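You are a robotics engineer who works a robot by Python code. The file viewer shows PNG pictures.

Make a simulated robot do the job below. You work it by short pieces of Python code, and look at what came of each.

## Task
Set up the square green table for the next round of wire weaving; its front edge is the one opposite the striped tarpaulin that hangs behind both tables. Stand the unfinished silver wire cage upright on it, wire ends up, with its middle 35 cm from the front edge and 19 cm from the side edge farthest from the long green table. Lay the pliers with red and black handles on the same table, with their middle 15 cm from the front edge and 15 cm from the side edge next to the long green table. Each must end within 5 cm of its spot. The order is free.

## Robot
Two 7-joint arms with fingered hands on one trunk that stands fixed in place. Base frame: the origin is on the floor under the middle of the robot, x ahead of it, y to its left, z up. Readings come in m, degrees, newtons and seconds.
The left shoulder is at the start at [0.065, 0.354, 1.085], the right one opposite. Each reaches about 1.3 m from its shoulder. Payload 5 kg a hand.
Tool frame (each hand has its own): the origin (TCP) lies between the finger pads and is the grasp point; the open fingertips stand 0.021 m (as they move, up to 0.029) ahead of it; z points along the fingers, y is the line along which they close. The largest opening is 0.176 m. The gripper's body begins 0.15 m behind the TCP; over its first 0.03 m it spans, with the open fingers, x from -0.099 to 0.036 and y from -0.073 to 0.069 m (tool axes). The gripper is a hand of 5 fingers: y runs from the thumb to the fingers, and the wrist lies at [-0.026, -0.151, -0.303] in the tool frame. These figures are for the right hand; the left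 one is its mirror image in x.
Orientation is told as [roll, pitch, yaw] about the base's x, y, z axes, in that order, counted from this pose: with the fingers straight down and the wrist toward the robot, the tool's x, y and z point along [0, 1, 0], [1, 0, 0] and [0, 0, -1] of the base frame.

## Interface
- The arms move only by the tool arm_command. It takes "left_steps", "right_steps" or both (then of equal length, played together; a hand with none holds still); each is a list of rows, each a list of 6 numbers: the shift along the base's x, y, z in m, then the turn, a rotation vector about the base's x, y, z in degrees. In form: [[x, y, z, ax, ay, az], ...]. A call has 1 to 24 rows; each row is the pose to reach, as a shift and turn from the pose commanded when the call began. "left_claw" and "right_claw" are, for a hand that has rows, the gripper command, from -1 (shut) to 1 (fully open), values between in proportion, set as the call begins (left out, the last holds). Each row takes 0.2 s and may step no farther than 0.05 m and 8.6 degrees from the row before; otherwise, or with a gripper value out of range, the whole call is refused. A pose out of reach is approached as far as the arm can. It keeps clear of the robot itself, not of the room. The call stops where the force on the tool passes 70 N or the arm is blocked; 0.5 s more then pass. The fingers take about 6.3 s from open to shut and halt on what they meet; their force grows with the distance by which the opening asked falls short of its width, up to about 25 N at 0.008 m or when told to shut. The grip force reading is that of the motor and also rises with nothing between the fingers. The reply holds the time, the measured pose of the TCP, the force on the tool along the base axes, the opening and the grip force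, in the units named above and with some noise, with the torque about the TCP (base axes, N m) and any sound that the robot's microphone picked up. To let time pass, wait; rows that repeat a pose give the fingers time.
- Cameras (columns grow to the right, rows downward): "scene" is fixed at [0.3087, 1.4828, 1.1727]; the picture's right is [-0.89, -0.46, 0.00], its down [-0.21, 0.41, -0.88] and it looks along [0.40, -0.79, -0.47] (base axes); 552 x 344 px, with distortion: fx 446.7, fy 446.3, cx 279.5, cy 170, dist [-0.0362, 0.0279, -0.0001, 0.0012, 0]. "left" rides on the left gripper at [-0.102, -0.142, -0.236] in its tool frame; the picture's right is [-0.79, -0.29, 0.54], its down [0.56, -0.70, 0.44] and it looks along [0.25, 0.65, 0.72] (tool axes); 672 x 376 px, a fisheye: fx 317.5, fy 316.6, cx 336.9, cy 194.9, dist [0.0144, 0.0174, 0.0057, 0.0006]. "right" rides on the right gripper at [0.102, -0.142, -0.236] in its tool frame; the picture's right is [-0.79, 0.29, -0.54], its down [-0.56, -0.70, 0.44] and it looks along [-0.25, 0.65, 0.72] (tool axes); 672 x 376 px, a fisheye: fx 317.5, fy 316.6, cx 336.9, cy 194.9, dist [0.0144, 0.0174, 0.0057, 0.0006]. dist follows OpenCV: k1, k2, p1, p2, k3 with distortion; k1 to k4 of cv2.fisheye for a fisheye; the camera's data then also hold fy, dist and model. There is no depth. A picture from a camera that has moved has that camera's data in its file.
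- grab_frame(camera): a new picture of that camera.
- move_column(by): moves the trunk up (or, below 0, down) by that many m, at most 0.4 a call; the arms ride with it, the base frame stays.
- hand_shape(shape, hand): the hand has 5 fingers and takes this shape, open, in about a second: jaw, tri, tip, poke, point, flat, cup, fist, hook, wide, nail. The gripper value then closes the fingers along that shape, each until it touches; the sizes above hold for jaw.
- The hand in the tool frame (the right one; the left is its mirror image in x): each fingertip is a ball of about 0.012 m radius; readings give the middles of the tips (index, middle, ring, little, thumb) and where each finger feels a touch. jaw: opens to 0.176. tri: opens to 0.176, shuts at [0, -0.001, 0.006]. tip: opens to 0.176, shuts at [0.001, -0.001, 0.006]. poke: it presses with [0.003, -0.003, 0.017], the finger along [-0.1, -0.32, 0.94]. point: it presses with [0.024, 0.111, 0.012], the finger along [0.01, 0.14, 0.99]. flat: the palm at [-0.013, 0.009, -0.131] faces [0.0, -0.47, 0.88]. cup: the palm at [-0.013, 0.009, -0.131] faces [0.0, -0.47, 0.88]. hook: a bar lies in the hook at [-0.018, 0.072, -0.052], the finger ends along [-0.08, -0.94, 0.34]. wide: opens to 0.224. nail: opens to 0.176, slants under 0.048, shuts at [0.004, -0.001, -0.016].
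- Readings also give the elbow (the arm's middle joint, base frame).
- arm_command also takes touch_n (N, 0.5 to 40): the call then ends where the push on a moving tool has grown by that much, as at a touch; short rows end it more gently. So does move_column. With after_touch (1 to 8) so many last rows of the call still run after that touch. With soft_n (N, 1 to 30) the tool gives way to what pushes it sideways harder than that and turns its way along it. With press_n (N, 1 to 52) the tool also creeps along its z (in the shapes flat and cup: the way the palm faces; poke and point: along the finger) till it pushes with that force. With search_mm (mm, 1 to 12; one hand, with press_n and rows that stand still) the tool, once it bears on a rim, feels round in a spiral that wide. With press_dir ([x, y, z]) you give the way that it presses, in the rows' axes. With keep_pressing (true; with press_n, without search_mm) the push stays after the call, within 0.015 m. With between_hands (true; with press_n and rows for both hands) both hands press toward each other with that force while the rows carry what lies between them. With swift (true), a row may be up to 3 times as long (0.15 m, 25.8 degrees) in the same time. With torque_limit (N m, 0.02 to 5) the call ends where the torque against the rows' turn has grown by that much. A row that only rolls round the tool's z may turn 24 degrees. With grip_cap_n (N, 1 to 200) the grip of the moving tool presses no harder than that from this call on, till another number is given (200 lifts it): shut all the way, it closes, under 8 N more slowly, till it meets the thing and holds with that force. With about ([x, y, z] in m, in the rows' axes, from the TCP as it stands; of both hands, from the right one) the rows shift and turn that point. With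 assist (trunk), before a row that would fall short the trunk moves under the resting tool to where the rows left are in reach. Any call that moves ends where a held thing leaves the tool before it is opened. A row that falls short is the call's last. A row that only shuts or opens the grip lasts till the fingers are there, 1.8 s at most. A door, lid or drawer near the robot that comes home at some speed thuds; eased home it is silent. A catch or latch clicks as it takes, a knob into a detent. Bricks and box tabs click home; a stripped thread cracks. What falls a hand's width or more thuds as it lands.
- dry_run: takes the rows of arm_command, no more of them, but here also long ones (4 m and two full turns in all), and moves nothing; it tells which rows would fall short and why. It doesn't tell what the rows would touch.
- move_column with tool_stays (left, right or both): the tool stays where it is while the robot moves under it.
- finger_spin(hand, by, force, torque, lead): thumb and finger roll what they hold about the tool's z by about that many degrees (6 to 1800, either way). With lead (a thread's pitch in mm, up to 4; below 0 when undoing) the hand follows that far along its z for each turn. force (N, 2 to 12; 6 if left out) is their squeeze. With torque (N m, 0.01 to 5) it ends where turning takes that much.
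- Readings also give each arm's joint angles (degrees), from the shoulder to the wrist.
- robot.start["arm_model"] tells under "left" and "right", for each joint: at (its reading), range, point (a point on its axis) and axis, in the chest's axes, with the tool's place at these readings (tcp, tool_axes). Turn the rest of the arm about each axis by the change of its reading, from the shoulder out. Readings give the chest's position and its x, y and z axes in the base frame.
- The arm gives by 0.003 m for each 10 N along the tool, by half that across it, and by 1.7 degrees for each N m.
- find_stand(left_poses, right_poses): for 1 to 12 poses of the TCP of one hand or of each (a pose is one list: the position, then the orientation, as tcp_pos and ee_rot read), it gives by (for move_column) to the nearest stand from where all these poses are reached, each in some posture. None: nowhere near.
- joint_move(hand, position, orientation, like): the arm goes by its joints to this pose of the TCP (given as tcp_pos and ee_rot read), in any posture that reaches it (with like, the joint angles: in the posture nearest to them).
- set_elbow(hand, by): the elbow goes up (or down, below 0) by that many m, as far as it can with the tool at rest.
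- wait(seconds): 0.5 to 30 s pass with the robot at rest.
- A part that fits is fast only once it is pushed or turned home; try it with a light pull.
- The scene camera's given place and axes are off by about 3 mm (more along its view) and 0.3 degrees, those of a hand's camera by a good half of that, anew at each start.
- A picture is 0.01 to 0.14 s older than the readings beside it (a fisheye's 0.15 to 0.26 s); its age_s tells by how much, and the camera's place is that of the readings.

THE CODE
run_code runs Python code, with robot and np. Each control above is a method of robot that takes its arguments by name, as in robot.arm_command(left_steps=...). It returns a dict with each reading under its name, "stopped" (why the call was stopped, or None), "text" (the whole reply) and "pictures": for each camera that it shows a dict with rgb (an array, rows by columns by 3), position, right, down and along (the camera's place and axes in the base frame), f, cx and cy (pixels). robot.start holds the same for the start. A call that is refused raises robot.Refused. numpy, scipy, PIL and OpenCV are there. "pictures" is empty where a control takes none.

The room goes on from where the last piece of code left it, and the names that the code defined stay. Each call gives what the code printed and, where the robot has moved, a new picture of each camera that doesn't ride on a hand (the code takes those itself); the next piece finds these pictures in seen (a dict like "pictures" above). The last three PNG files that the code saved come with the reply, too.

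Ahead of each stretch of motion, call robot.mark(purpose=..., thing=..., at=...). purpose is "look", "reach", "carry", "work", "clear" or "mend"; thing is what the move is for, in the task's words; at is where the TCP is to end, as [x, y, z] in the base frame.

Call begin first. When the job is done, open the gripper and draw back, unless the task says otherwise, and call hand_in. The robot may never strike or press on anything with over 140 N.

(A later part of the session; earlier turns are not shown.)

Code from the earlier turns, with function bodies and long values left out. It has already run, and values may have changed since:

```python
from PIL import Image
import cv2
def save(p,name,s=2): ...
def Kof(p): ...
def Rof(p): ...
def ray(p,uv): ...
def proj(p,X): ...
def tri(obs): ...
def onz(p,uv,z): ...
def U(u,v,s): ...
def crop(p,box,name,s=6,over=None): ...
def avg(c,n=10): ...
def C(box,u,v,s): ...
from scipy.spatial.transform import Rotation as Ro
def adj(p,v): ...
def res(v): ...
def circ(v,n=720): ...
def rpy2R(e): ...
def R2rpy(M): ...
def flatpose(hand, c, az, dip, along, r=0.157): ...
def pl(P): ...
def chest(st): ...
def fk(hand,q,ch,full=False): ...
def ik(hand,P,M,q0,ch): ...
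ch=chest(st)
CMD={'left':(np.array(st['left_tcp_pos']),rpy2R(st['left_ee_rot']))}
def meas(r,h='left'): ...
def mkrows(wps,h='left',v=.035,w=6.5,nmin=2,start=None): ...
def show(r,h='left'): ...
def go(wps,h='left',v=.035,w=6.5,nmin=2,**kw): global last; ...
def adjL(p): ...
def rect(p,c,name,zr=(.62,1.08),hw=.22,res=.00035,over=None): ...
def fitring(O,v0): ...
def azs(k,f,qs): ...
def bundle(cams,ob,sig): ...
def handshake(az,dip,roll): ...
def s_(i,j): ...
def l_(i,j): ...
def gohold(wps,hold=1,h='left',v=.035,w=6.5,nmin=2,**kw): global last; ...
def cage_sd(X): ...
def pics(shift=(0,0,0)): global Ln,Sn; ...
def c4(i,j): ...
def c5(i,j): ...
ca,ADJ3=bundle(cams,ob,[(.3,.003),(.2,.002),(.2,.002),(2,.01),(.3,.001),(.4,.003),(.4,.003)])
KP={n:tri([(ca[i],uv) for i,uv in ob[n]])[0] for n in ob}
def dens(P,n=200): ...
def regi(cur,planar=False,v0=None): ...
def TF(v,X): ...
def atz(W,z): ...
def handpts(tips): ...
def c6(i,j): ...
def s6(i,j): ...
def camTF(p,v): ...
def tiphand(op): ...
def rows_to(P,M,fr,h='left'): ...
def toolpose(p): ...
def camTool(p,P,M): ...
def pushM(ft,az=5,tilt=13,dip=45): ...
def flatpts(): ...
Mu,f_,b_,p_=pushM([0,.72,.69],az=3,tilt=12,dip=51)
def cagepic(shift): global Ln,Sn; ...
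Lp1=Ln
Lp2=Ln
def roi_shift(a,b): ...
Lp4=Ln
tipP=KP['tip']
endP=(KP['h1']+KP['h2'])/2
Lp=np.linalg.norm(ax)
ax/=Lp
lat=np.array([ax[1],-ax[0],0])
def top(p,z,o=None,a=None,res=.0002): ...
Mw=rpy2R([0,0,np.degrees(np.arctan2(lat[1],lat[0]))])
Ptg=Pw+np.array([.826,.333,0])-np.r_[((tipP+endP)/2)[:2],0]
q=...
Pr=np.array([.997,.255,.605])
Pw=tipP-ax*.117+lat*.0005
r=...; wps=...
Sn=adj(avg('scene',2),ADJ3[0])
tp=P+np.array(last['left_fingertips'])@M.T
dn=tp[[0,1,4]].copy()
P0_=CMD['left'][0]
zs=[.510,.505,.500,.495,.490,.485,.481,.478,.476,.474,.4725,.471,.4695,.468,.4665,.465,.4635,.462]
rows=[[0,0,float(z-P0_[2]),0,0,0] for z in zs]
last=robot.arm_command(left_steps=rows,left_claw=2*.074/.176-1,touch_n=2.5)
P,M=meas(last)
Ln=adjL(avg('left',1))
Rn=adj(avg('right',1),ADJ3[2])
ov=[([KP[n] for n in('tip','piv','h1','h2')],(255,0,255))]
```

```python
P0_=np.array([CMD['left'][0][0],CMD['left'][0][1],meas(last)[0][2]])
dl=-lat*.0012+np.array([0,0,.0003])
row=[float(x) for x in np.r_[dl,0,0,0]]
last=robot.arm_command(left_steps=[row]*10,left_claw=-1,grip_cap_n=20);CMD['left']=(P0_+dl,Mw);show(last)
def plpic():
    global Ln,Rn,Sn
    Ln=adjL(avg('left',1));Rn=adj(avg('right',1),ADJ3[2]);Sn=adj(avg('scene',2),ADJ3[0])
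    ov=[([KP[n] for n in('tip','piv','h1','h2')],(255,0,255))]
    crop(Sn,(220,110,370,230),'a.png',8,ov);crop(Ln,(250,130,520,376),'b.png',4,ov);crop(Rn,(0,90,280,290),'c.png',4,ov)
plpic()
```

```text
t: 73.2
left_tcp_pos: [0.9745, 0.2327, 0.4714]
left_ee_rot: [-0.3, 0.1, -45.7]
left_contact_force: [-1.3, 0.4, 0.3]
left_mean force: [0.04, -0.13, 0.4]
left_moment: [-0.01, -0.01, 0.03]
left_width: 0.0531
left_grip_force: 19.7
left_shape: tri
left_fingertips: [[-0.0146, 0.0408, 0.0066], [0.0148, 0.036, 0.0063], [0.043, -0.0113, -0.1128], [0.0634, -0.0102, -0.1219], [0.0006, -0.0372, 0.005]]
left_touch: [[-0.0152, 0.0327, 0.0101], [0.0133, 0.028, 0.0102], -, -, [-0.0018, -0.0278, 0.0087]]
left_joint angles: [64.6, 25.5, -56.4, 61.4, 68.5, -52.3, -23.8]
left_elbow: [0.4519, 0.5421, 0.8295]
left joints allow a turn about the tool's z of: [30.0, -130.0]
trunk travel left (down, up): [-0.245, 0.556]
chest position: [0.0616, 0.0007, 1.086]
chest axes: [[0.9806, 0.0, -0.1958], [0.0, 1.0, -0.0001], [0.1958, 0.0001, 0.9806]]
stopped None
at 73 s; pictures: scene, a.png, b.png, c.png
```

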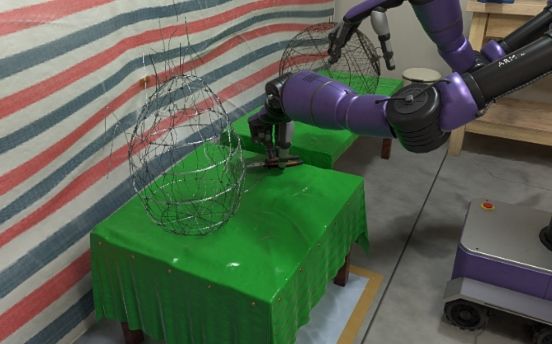

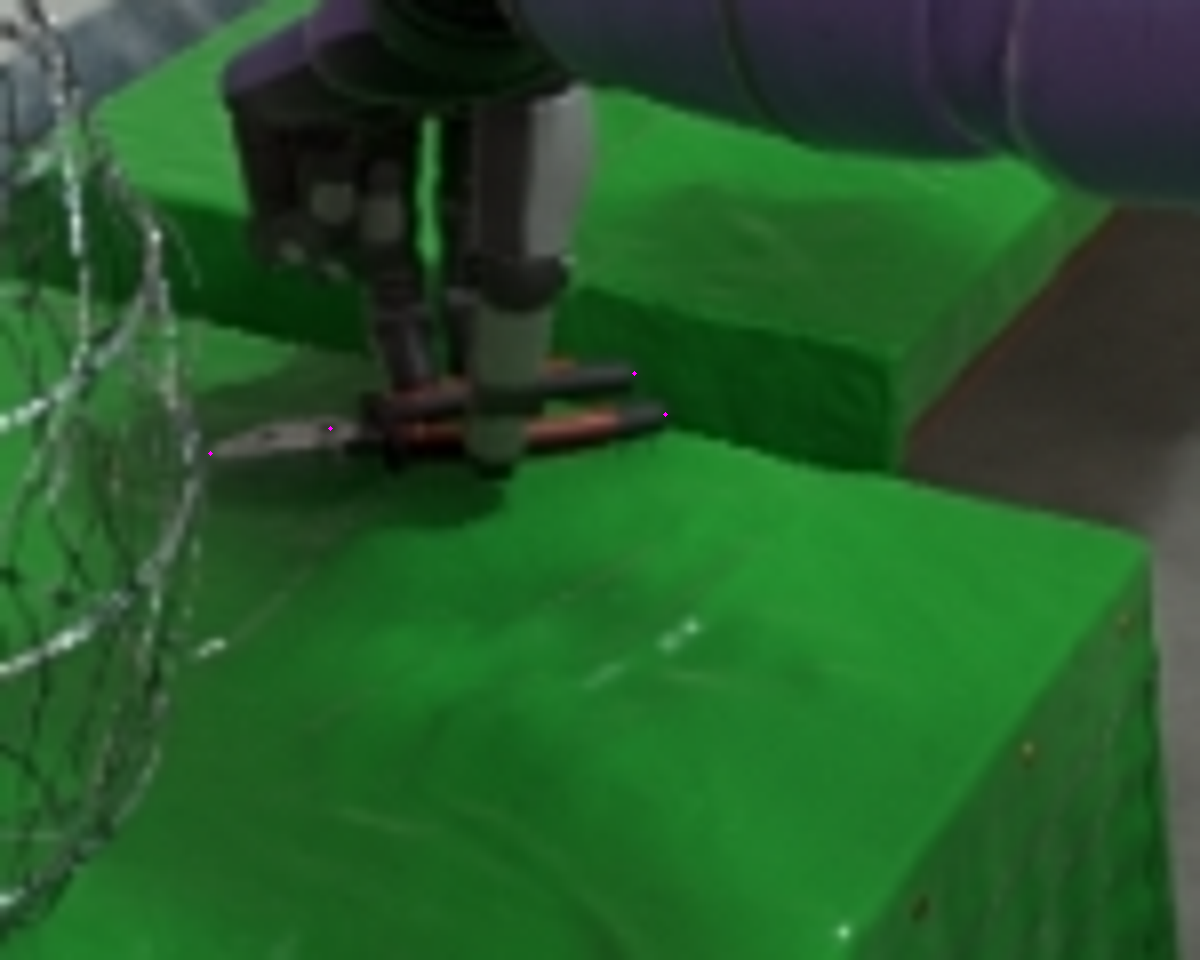

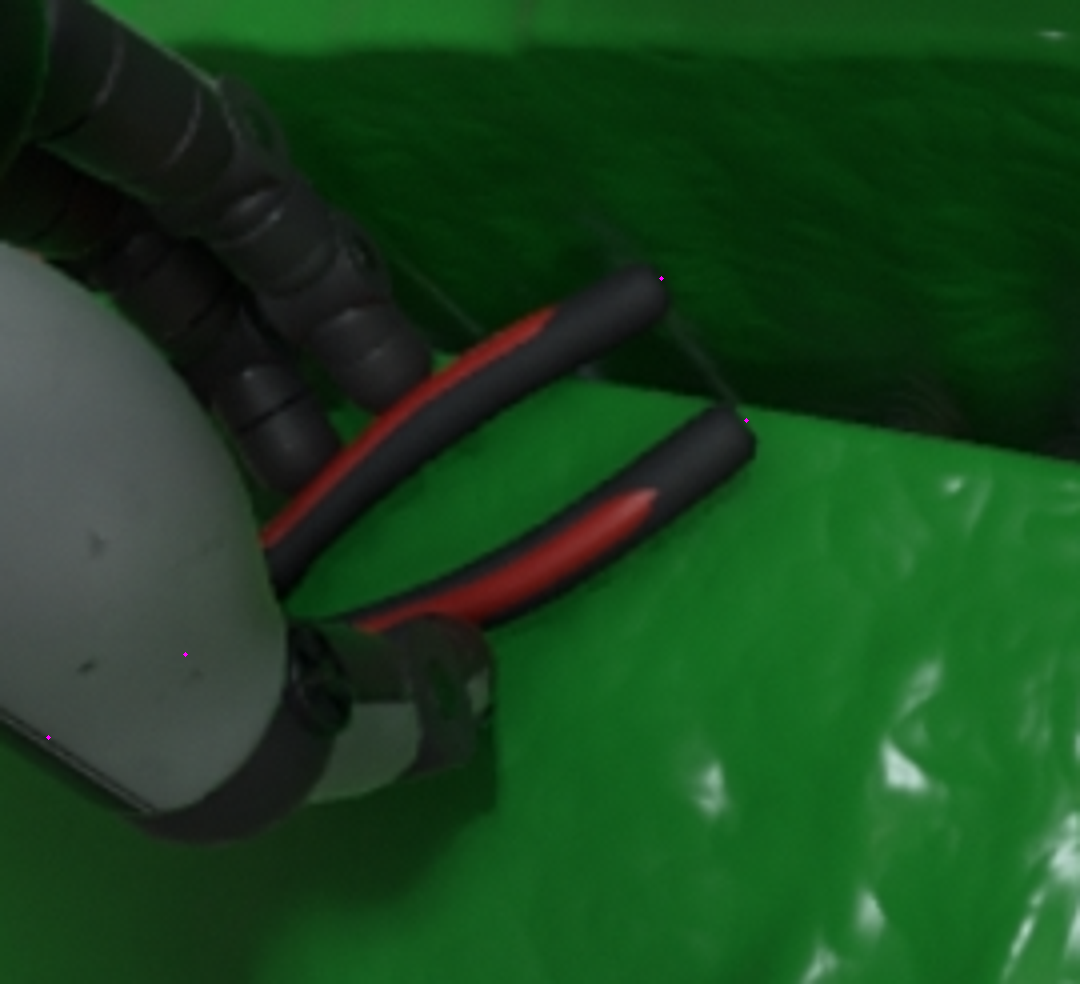

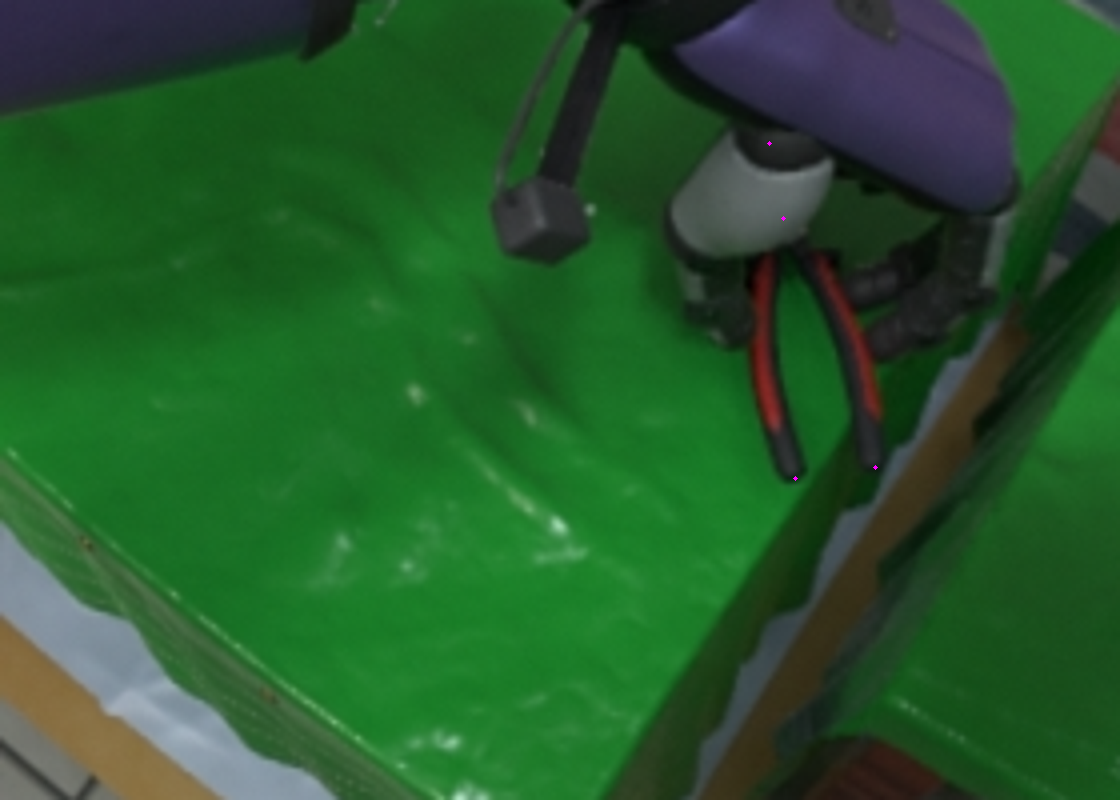

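```python
Pgr=CMD['left'][0].copy();Lgr=Ln
Ptg=Pgr+np.array([.827,.334,0])-np.r_[((tipP+endP)/2)[:2],0];print(Ptg)
robot.mark(purpose='carry',thing='pliers with red and black handles',at=[float(x) for x in Ptg])
dv=Ptg-Pgr
r=go([(Pgr+[0,0,.012],Mw),(Pgr+dv*.07+[0,0,.024],Mw)],v=.006)
plpic()
```

```text
[0.815  0.3233 0.472 ]
RESYNC
t: 74.6
left_tcp_pos: [0.9636, 0.2377, 0.4934]
left_ee_rot: [0.0, 0.0, -45.7]
left_contact_force: [-0.3, -0.5, -0.5]
left_moment: [0.02, -0.04, 0.02]
left_width: 0.0331
left_grip_force: 0.1
left_shape: tri
left_fingertips: [[-0.0151, 0.0336, 0.0067], [0.0164, 0.0285, 0.0072], [0.0439, -0.0121, -0.0971], [0.0642, -0.0146, -0.1083], [-0.0006, -0.0276, 0.005]]
left_joint angles: [64.5, 27.6, -56.0, 65.8, 67.7, -53.7, -21.2]
left_elbow: [0.4497, 0.5602, 0.8322]
left joints allow a turn about the tool's z of: [40.0, -130.0]
trunk travel left (down, up): [-0.245, 0.556]
chest position: [0.0615, 0.0008, 1.086]
chest axes: [[0.9807, 0.0, -0.1958], [0.0, 1.0, -0.0002], [0.1958, 0.0002, 0.9807]]
stopped in row 5 (left hand): the held thing left the tool; the commanded pose is now the measured one
stopped stopped in row 5 (left hand): the held thing left the tool; the commanded pose is now the measured one
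at 76 s; pictures: scene, a.png, b.png, c.png
```

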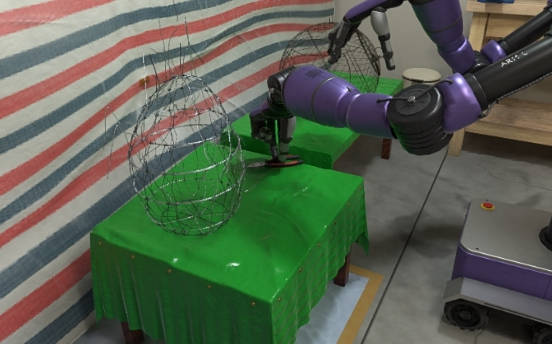

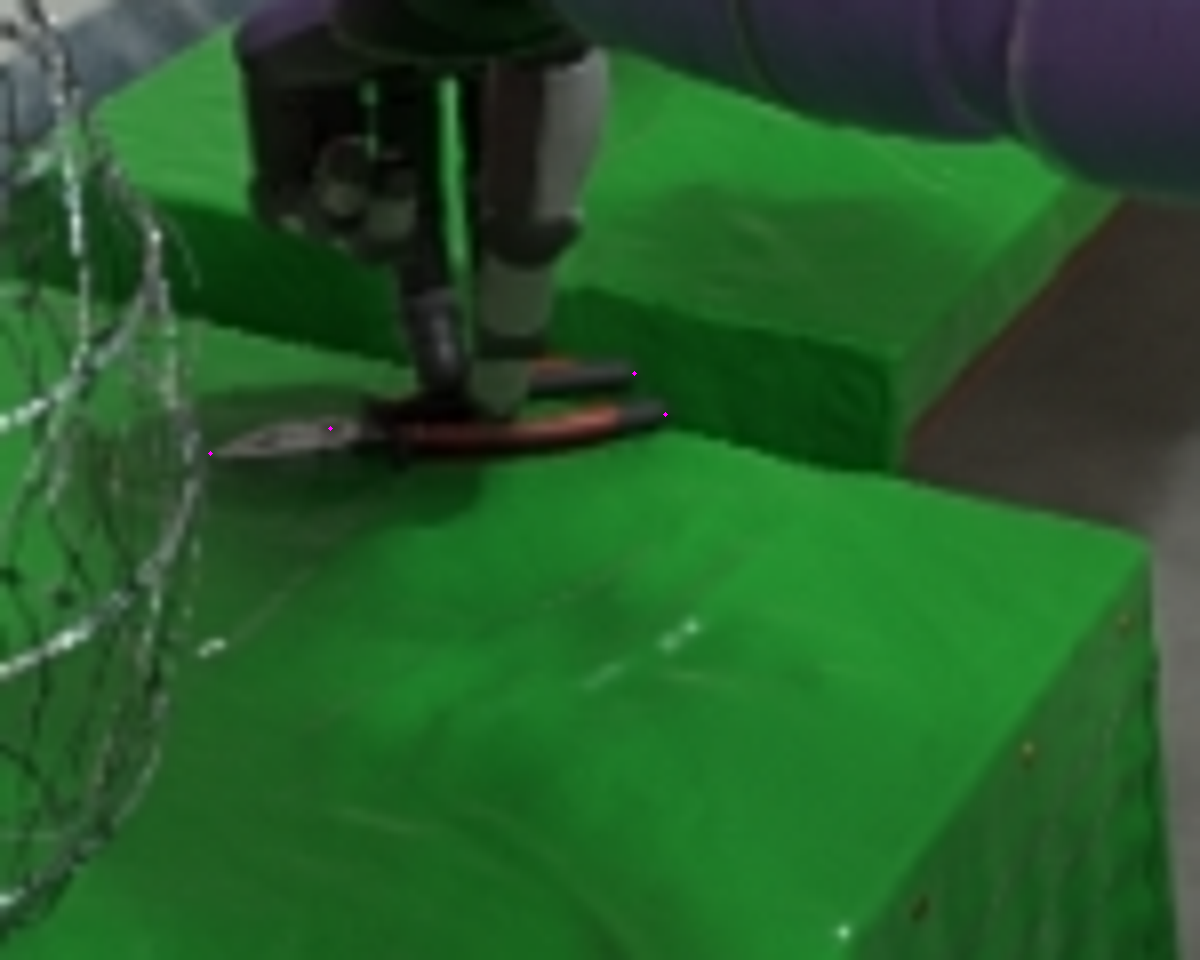

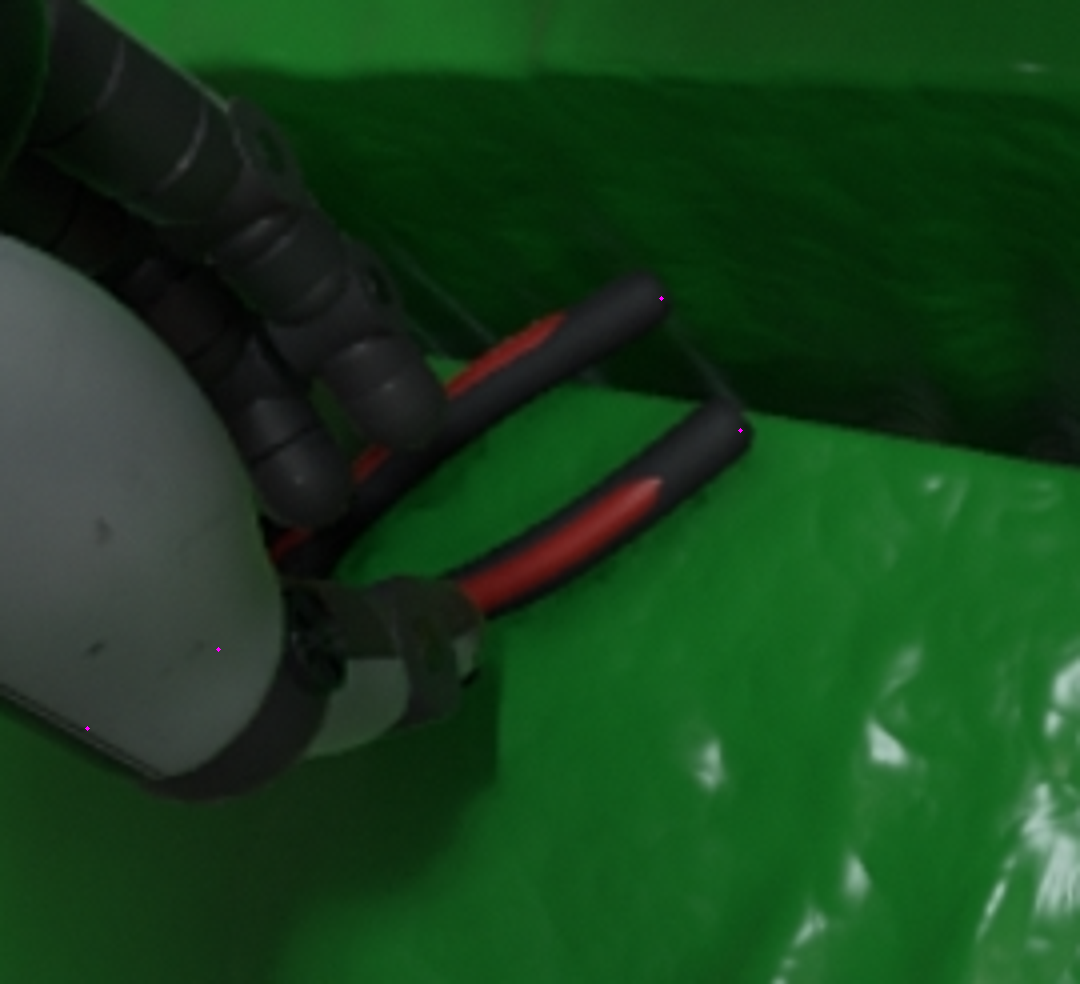

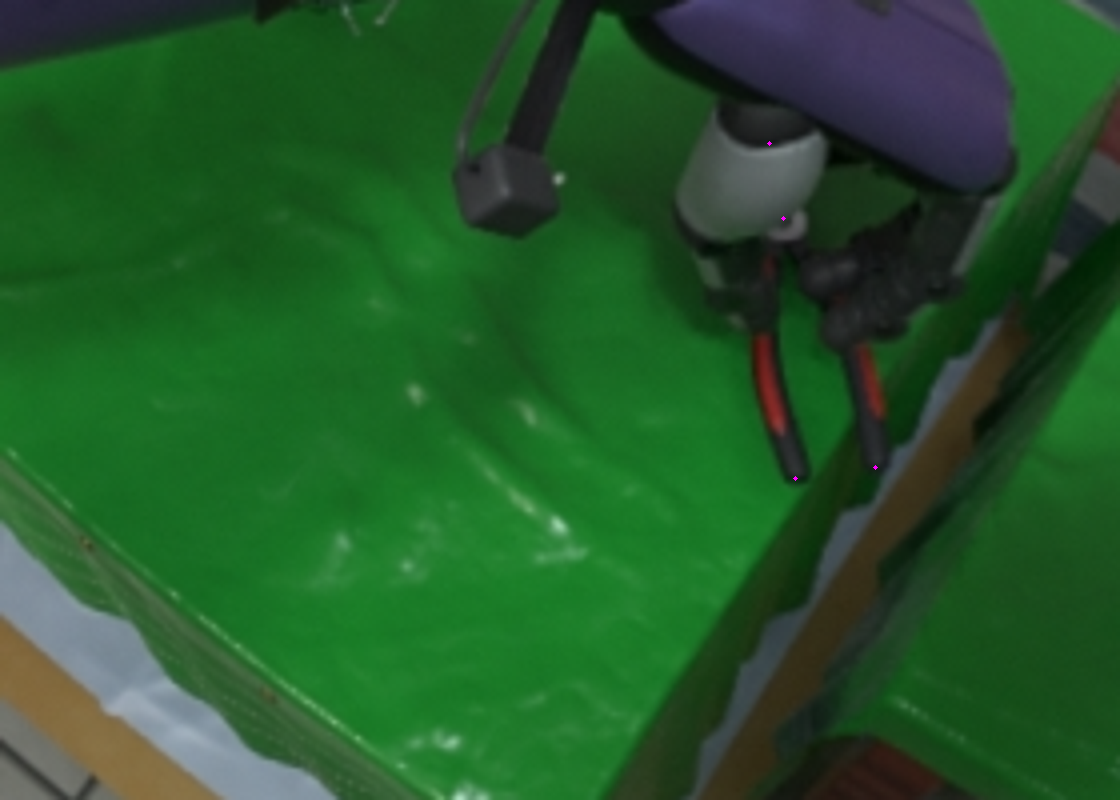

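```python
Pn=tipP-ax*.097;Pn[2]=.455
robot.mark(purpose='mend',thing='pliers with red and black handles',at=[float(x) for x in Pn])
r=go([(np.r_[Pn[:2],.512],Mw)],v=.012,left_claw=2*.04/.176-1)
last=robot.hand_shape(shape='nail',hand='left');print(last['left_width'],last['left_fingertips'])
Pa=np.r_[Pn[:2],.497]
last=robot.arm_command(left_steps=rows_to(Pa,Mw,np.arange(1,22)/21),left_claw=2*.058/.176-1);CMD['left']=(Pa,Mw);show(last)
plpic()
```

```text
t: 76.9
left_tcp_pos: [0.9871, 0.245, 0.5103]
left_ee_rot: [-0.3, -0.1, -45.7]
left_contact_force: [-0.9, -0.1, 0.8]
left_moment: [0.04, -0.04, -0.01]
left_width: 0.0383
left_grip_force: 0.1
left_shape: tri
left_fingertips: [[-0.015, 0.0327, 0.007], [0.0159, 0.0331, 0.0064], [0.0439, -0.0121, -0.0971], [0.0642, -0.0146, -0.1083], [0.0001, -0.0344, 0.0045]]
left_joint angles: [67.0, 26.0, -55.0, 61.1, 69.7, -55.2, -24.6]
left_elbow: [0.4644, 0.5423, 0.8455]
left joints allow a turn about the tool's z of: [30.0, -130.0]
trunk travel left (down, up): [-0.245, 0.556]
chest position: [0.0615, 0.0007, 1.086]
chest axes: [[0.9806, 0.0, -0.1958], [0.0, 1.0, -0.0001], [0.1958, 0.0001, 0.9806]]
stopped None
0.1612 [[-0.0012, 0.099, 0.0051], [0.0161, -0.008, -0.0763], [0.0439, -0.0121, -0.0971], [0.0642, -0.0146, -0.1083], [-0.0007, -0.0999, 0.0047]]
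t: 84.4
left_tcp_pos: [0.9878, 0.2463, 0.4968]
left_ee_rot: [-0.2, 0.0, -45.7]
left_contact_force: [0.0, -0.6, 0.7]
left_moment: [-0.02, -0.02, -0.01]
left_width: 0.0583
left_grip_force: 0.0
left_shape: nail
left_fingertips: [[-0.0012, 0.0419, -0.0053], [0.0162, -0.0068, -0.0823], [0.0432, -0.0119, -0.0972], [0.0636, -0.0138, -0.1088], [-0.0016, -0.0426, -0.0072]]
left_joint angles: [66.2, 25.5, -54.9, 60.0, 69.6, -54.2, -25.6]
left_elbow: [0.4601, 0.5407, 0.8384]
left joints allow a turn about the tool's z of: [30.0, -130.0]
trunk travel left (down, up): [-0.245, 0.556]
chest position: [0.0615, 0.0006, 1.086]
chest axes: [[0.9806, 0.0, -0.1958], [0.0, 1.0, 0.0], [0.1958, 0.0, 0.9806]]
stopped None
at 84 s; pictures: scene, a.png, b.png, c.png
```

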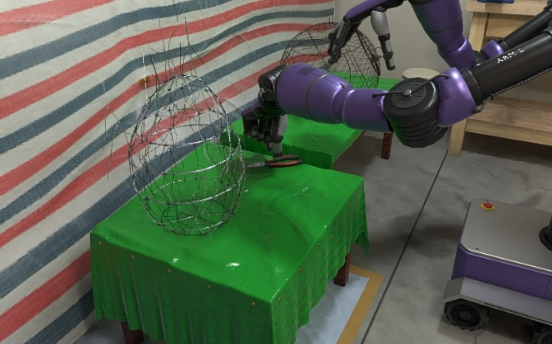

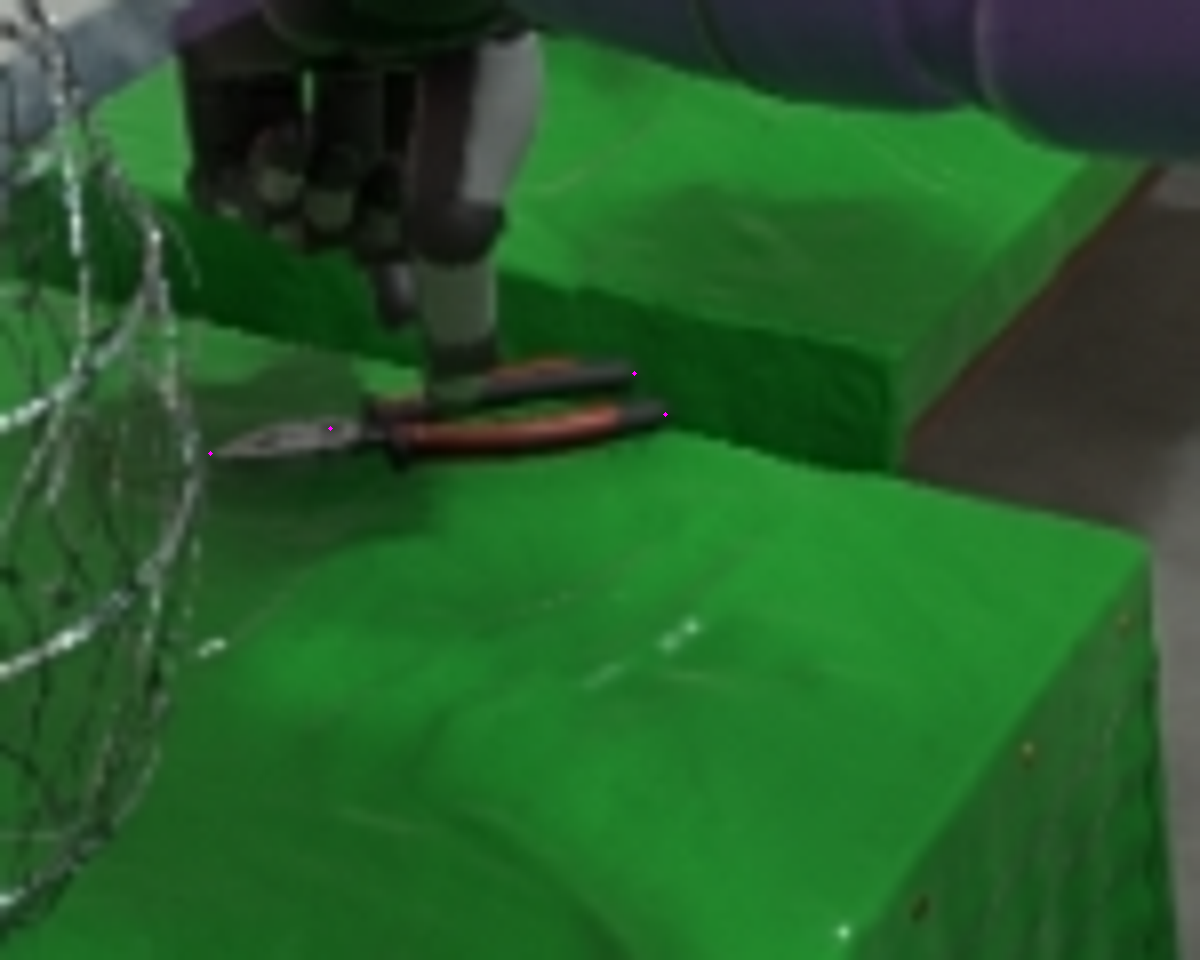

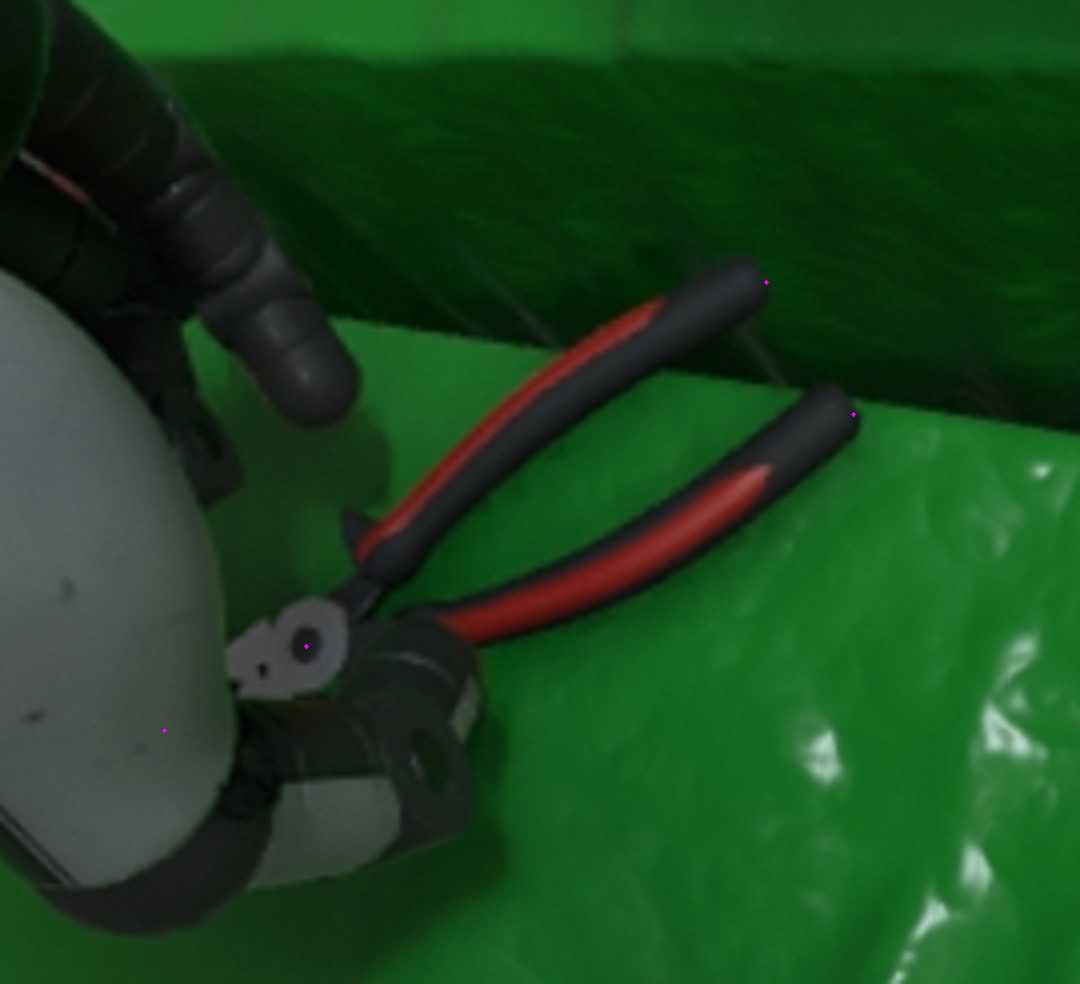

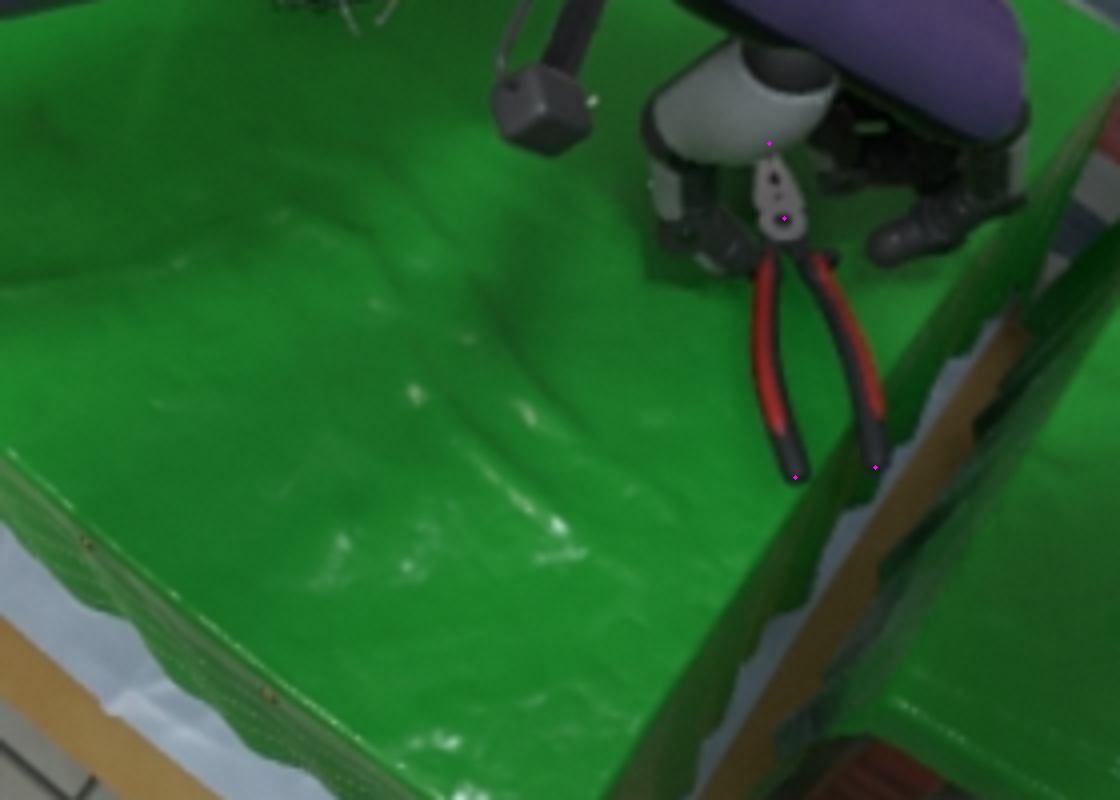

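```python
P0_=CMD['left'][0];Pn=tipP-ax*.0955+lat*.0003;dxy=Pn[:2]-P0_[:2]
zs=[.492,.487,.482,.477,.473,.469,.466,.463,.461,.459,.4575,.456,.4545,.453,.4515,.45,.4485]
rows=[[float(dxy[0]),float(dxy[1]),float(z-P0_[2]),0,0,0] for z in zs]
last=robot.arm_command(left_steps=rows,left_claw=2*.0548/.176-1,touch_n=2.5);show(last)
P,M=meas(last);print(P+np.array(last['left_fingertips'])@M.T)
CMD['left']=(np.r_[Pn[:2],P[2]],Mw)
plpic()
```

```text
t: 87.6
left_tcp_pos: [0.9894, 0.247, 0.4551]
left_ee_rot: [-0.2, -0.1, -45.6]
left_contact_force: [0.0, -0.3, 1.3]
left_moment: [0.0, -0.04, 0.03]
left_width: 0.0546
left_grip_force: 0.1
left_shape: nail
left_fingertips: [[-0.001, 0.0397, -0.0077], [0.0154, -0.006, -0.0823], [0.0426, -0.0131, -0.0966], [0.0636, -0.0138, -0.1088], [-0.001, -0.0414, -0.0105]]
left_touch: [[-0.0074, 0.0363, 0.0052], -, -, -, -]
left_joint angles: [64.6, 23.7, -54.4, 55.9, 69.9, -51.7, -29.1]
left_elbow: [0.4584, 0.5272, 0.8231]
left joints allow a turn about the tool's z of: [20.0, -120.0]
trunk travel left (down, up): [-0.245, 0.556]
chest position: [0.0615, 0.0006, 1.086]
chest axes: [[0.9807, 0.0, -0.1957], [0.0, 1.0, 0.0], [0.1957, 0.0, 0.9807]]
stopped in row 13 (left hand): the force on the tool changed by as much as was asked; the commanded pose now lies on the row's line, as far along as the tool got
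stopped stopped in row 13 (left hand): the force on the tool changed by as much as was asked; the commanded pose now lies on the row's line, as far along as the tool got
[[1.0165 0.218  0.4629]
 [0.9963 0.2624 0.5373]
 [1.0108 0.2865 0.5515]
 [1.0253 0.3018 0.5637]
 [0.9597 0.2759 0.4655]]
at 88 s; pictures: scene, a.png, b.png, c.png
```

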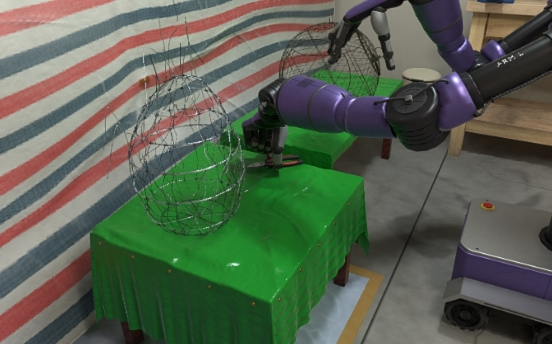

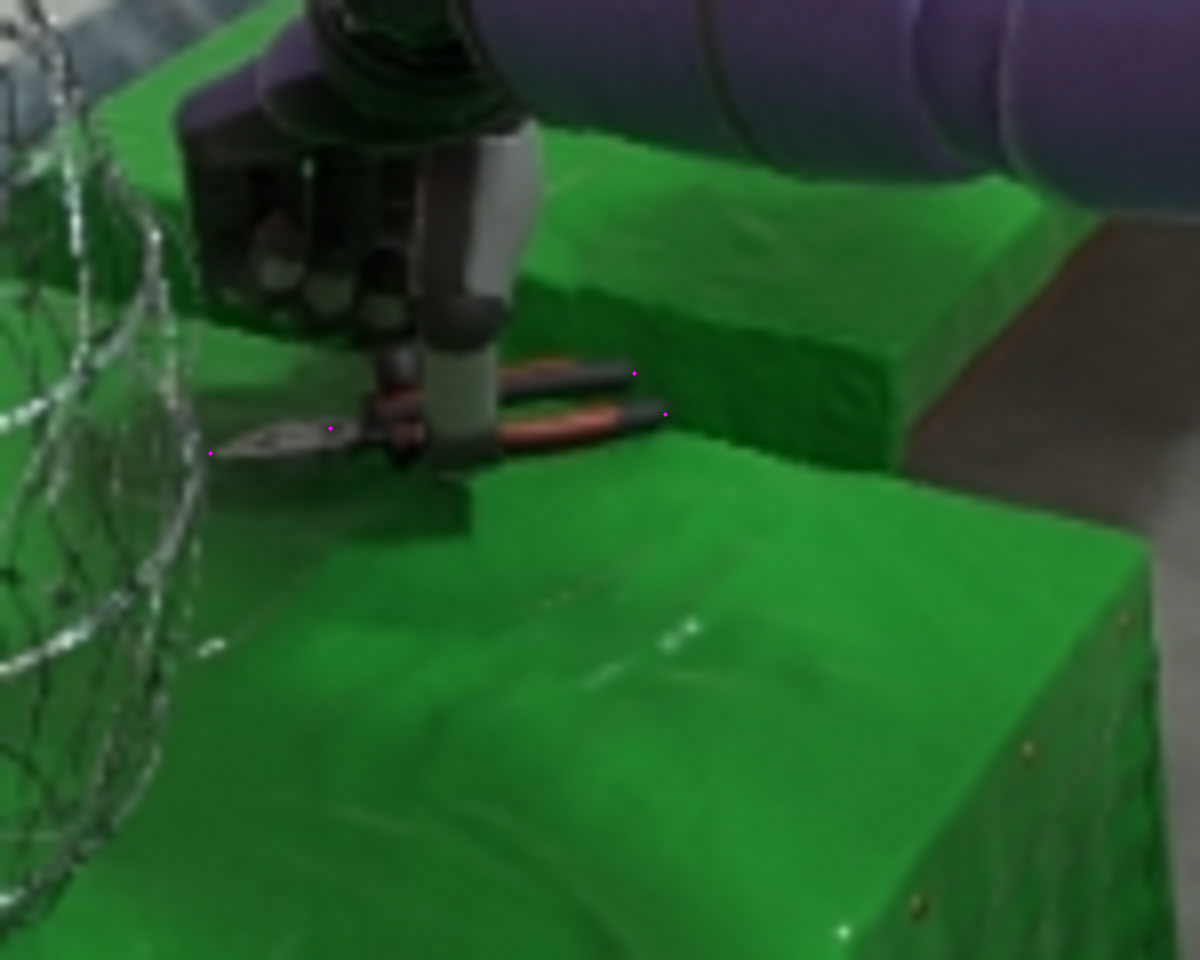

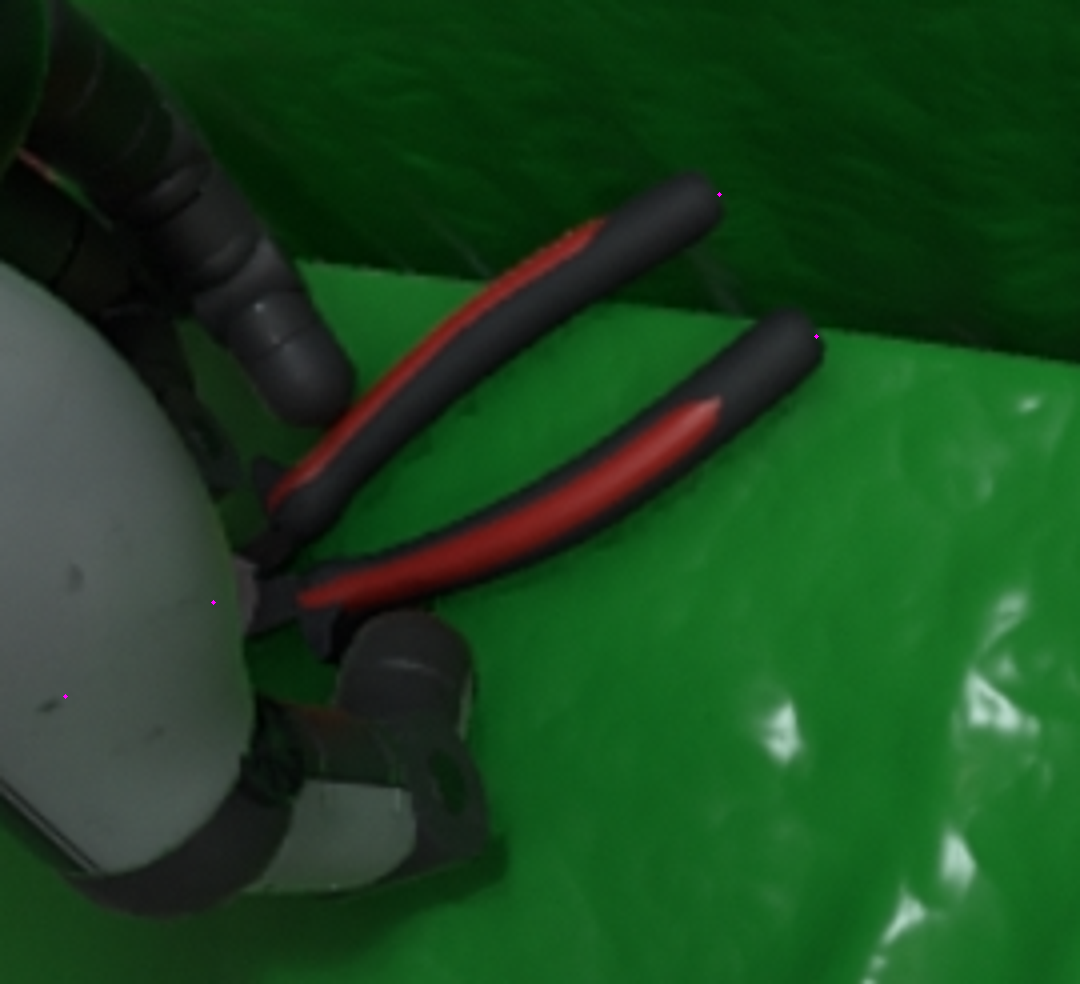

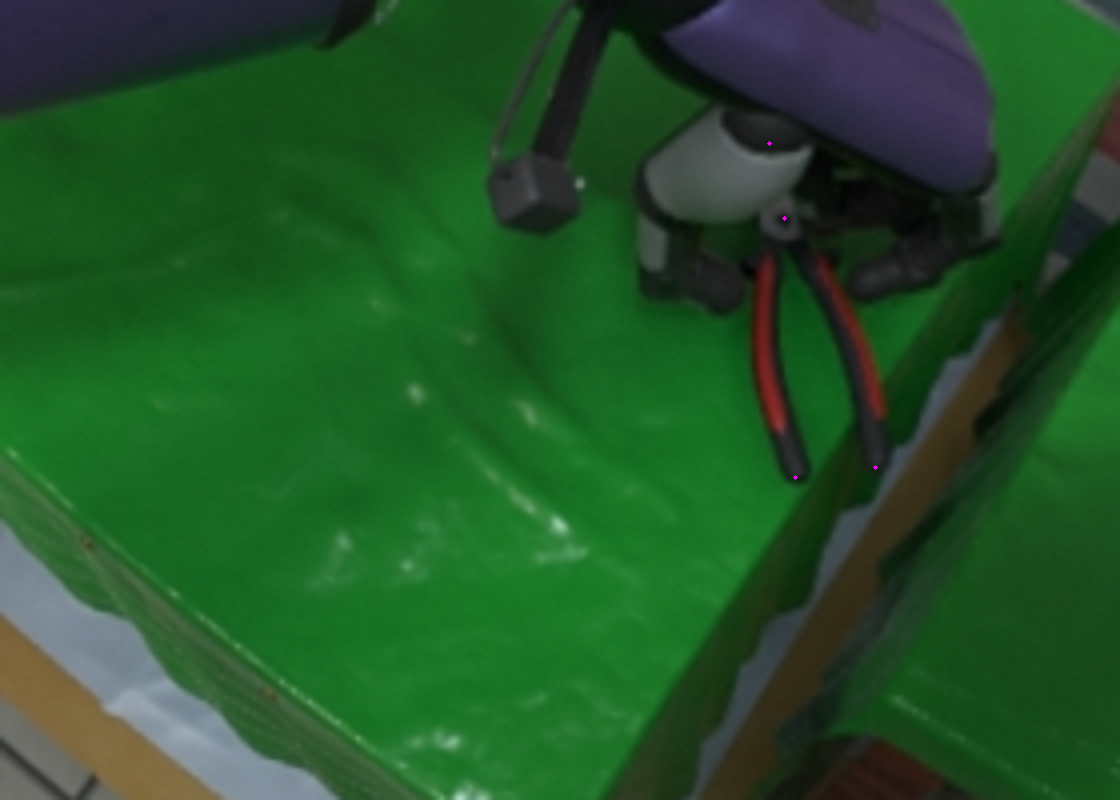

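```python
last=robot.arm_command(left_steps=[[0,0,-.002,0,0,0]]+[[0,0,-.004,0,0,0]]*6,left_claw=2*.0475/.176-1,press_n=4,grip_cap_n=12);show(last)
P,M=meas(last);print(P+np.array(last['left_fingertips'])@M.T)
plpic()
```

```text
t: 89.5
left_tcp_pos: [0.9904, 0.2472, 0.4505]
left_ee_rot: [-0.2, -0.2, -45.6]
left_contact_force: [2.3, -0.5, 1.9]
left_mean force: [1.14, 0.1, 1.53]
left_moment: [-0.08, -0.02, 0.05]
left_width: 0.0404
left_grip_force: 1.9
left_shape: nail
left_fingertips: [[-0.0025, 0.034, -0.0148], [0.0144, -0.0062, -0.096], [0.0438, -0.0095, -0.1084], [0.0647, -0.0121, -0.1188], [-0.0027, -0.0364, -0.0177]]
left_touch: [[-0.0057, 0.0252, -0.0094], -, -, -, [-0.0051, -0.0237, -0.012]]
left_joint angles: [64.4, 23.2, -54.2, 54.8, 70.1, -51.2, -30.0]
left_elbow: [0.4601, 0.521, 0.8222]
left joints allow a turn about the tool's z of: [20.0, -120.0]
trunk travel left (down, up): [-0.245, 0.556]
chest position: [0.0614, 0.0006, 1.086]
chest axes: [[0.9807, 0.0, -0.1957], [0.0, 1.0, -0.0001], [0.1957, 0.0001, 0.9807]]
stopped None
[[1.0124 0.2212 0.4654]
 [0.9964 0.2622 0.5464]
 [1.0151 0.2852 0.5587]
 [1.0282 0.3017 0.569 ]
 [0.963  0.2714 0.4681]]
at 90 s; pictures: scene, a.png, b.png, c.png
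```

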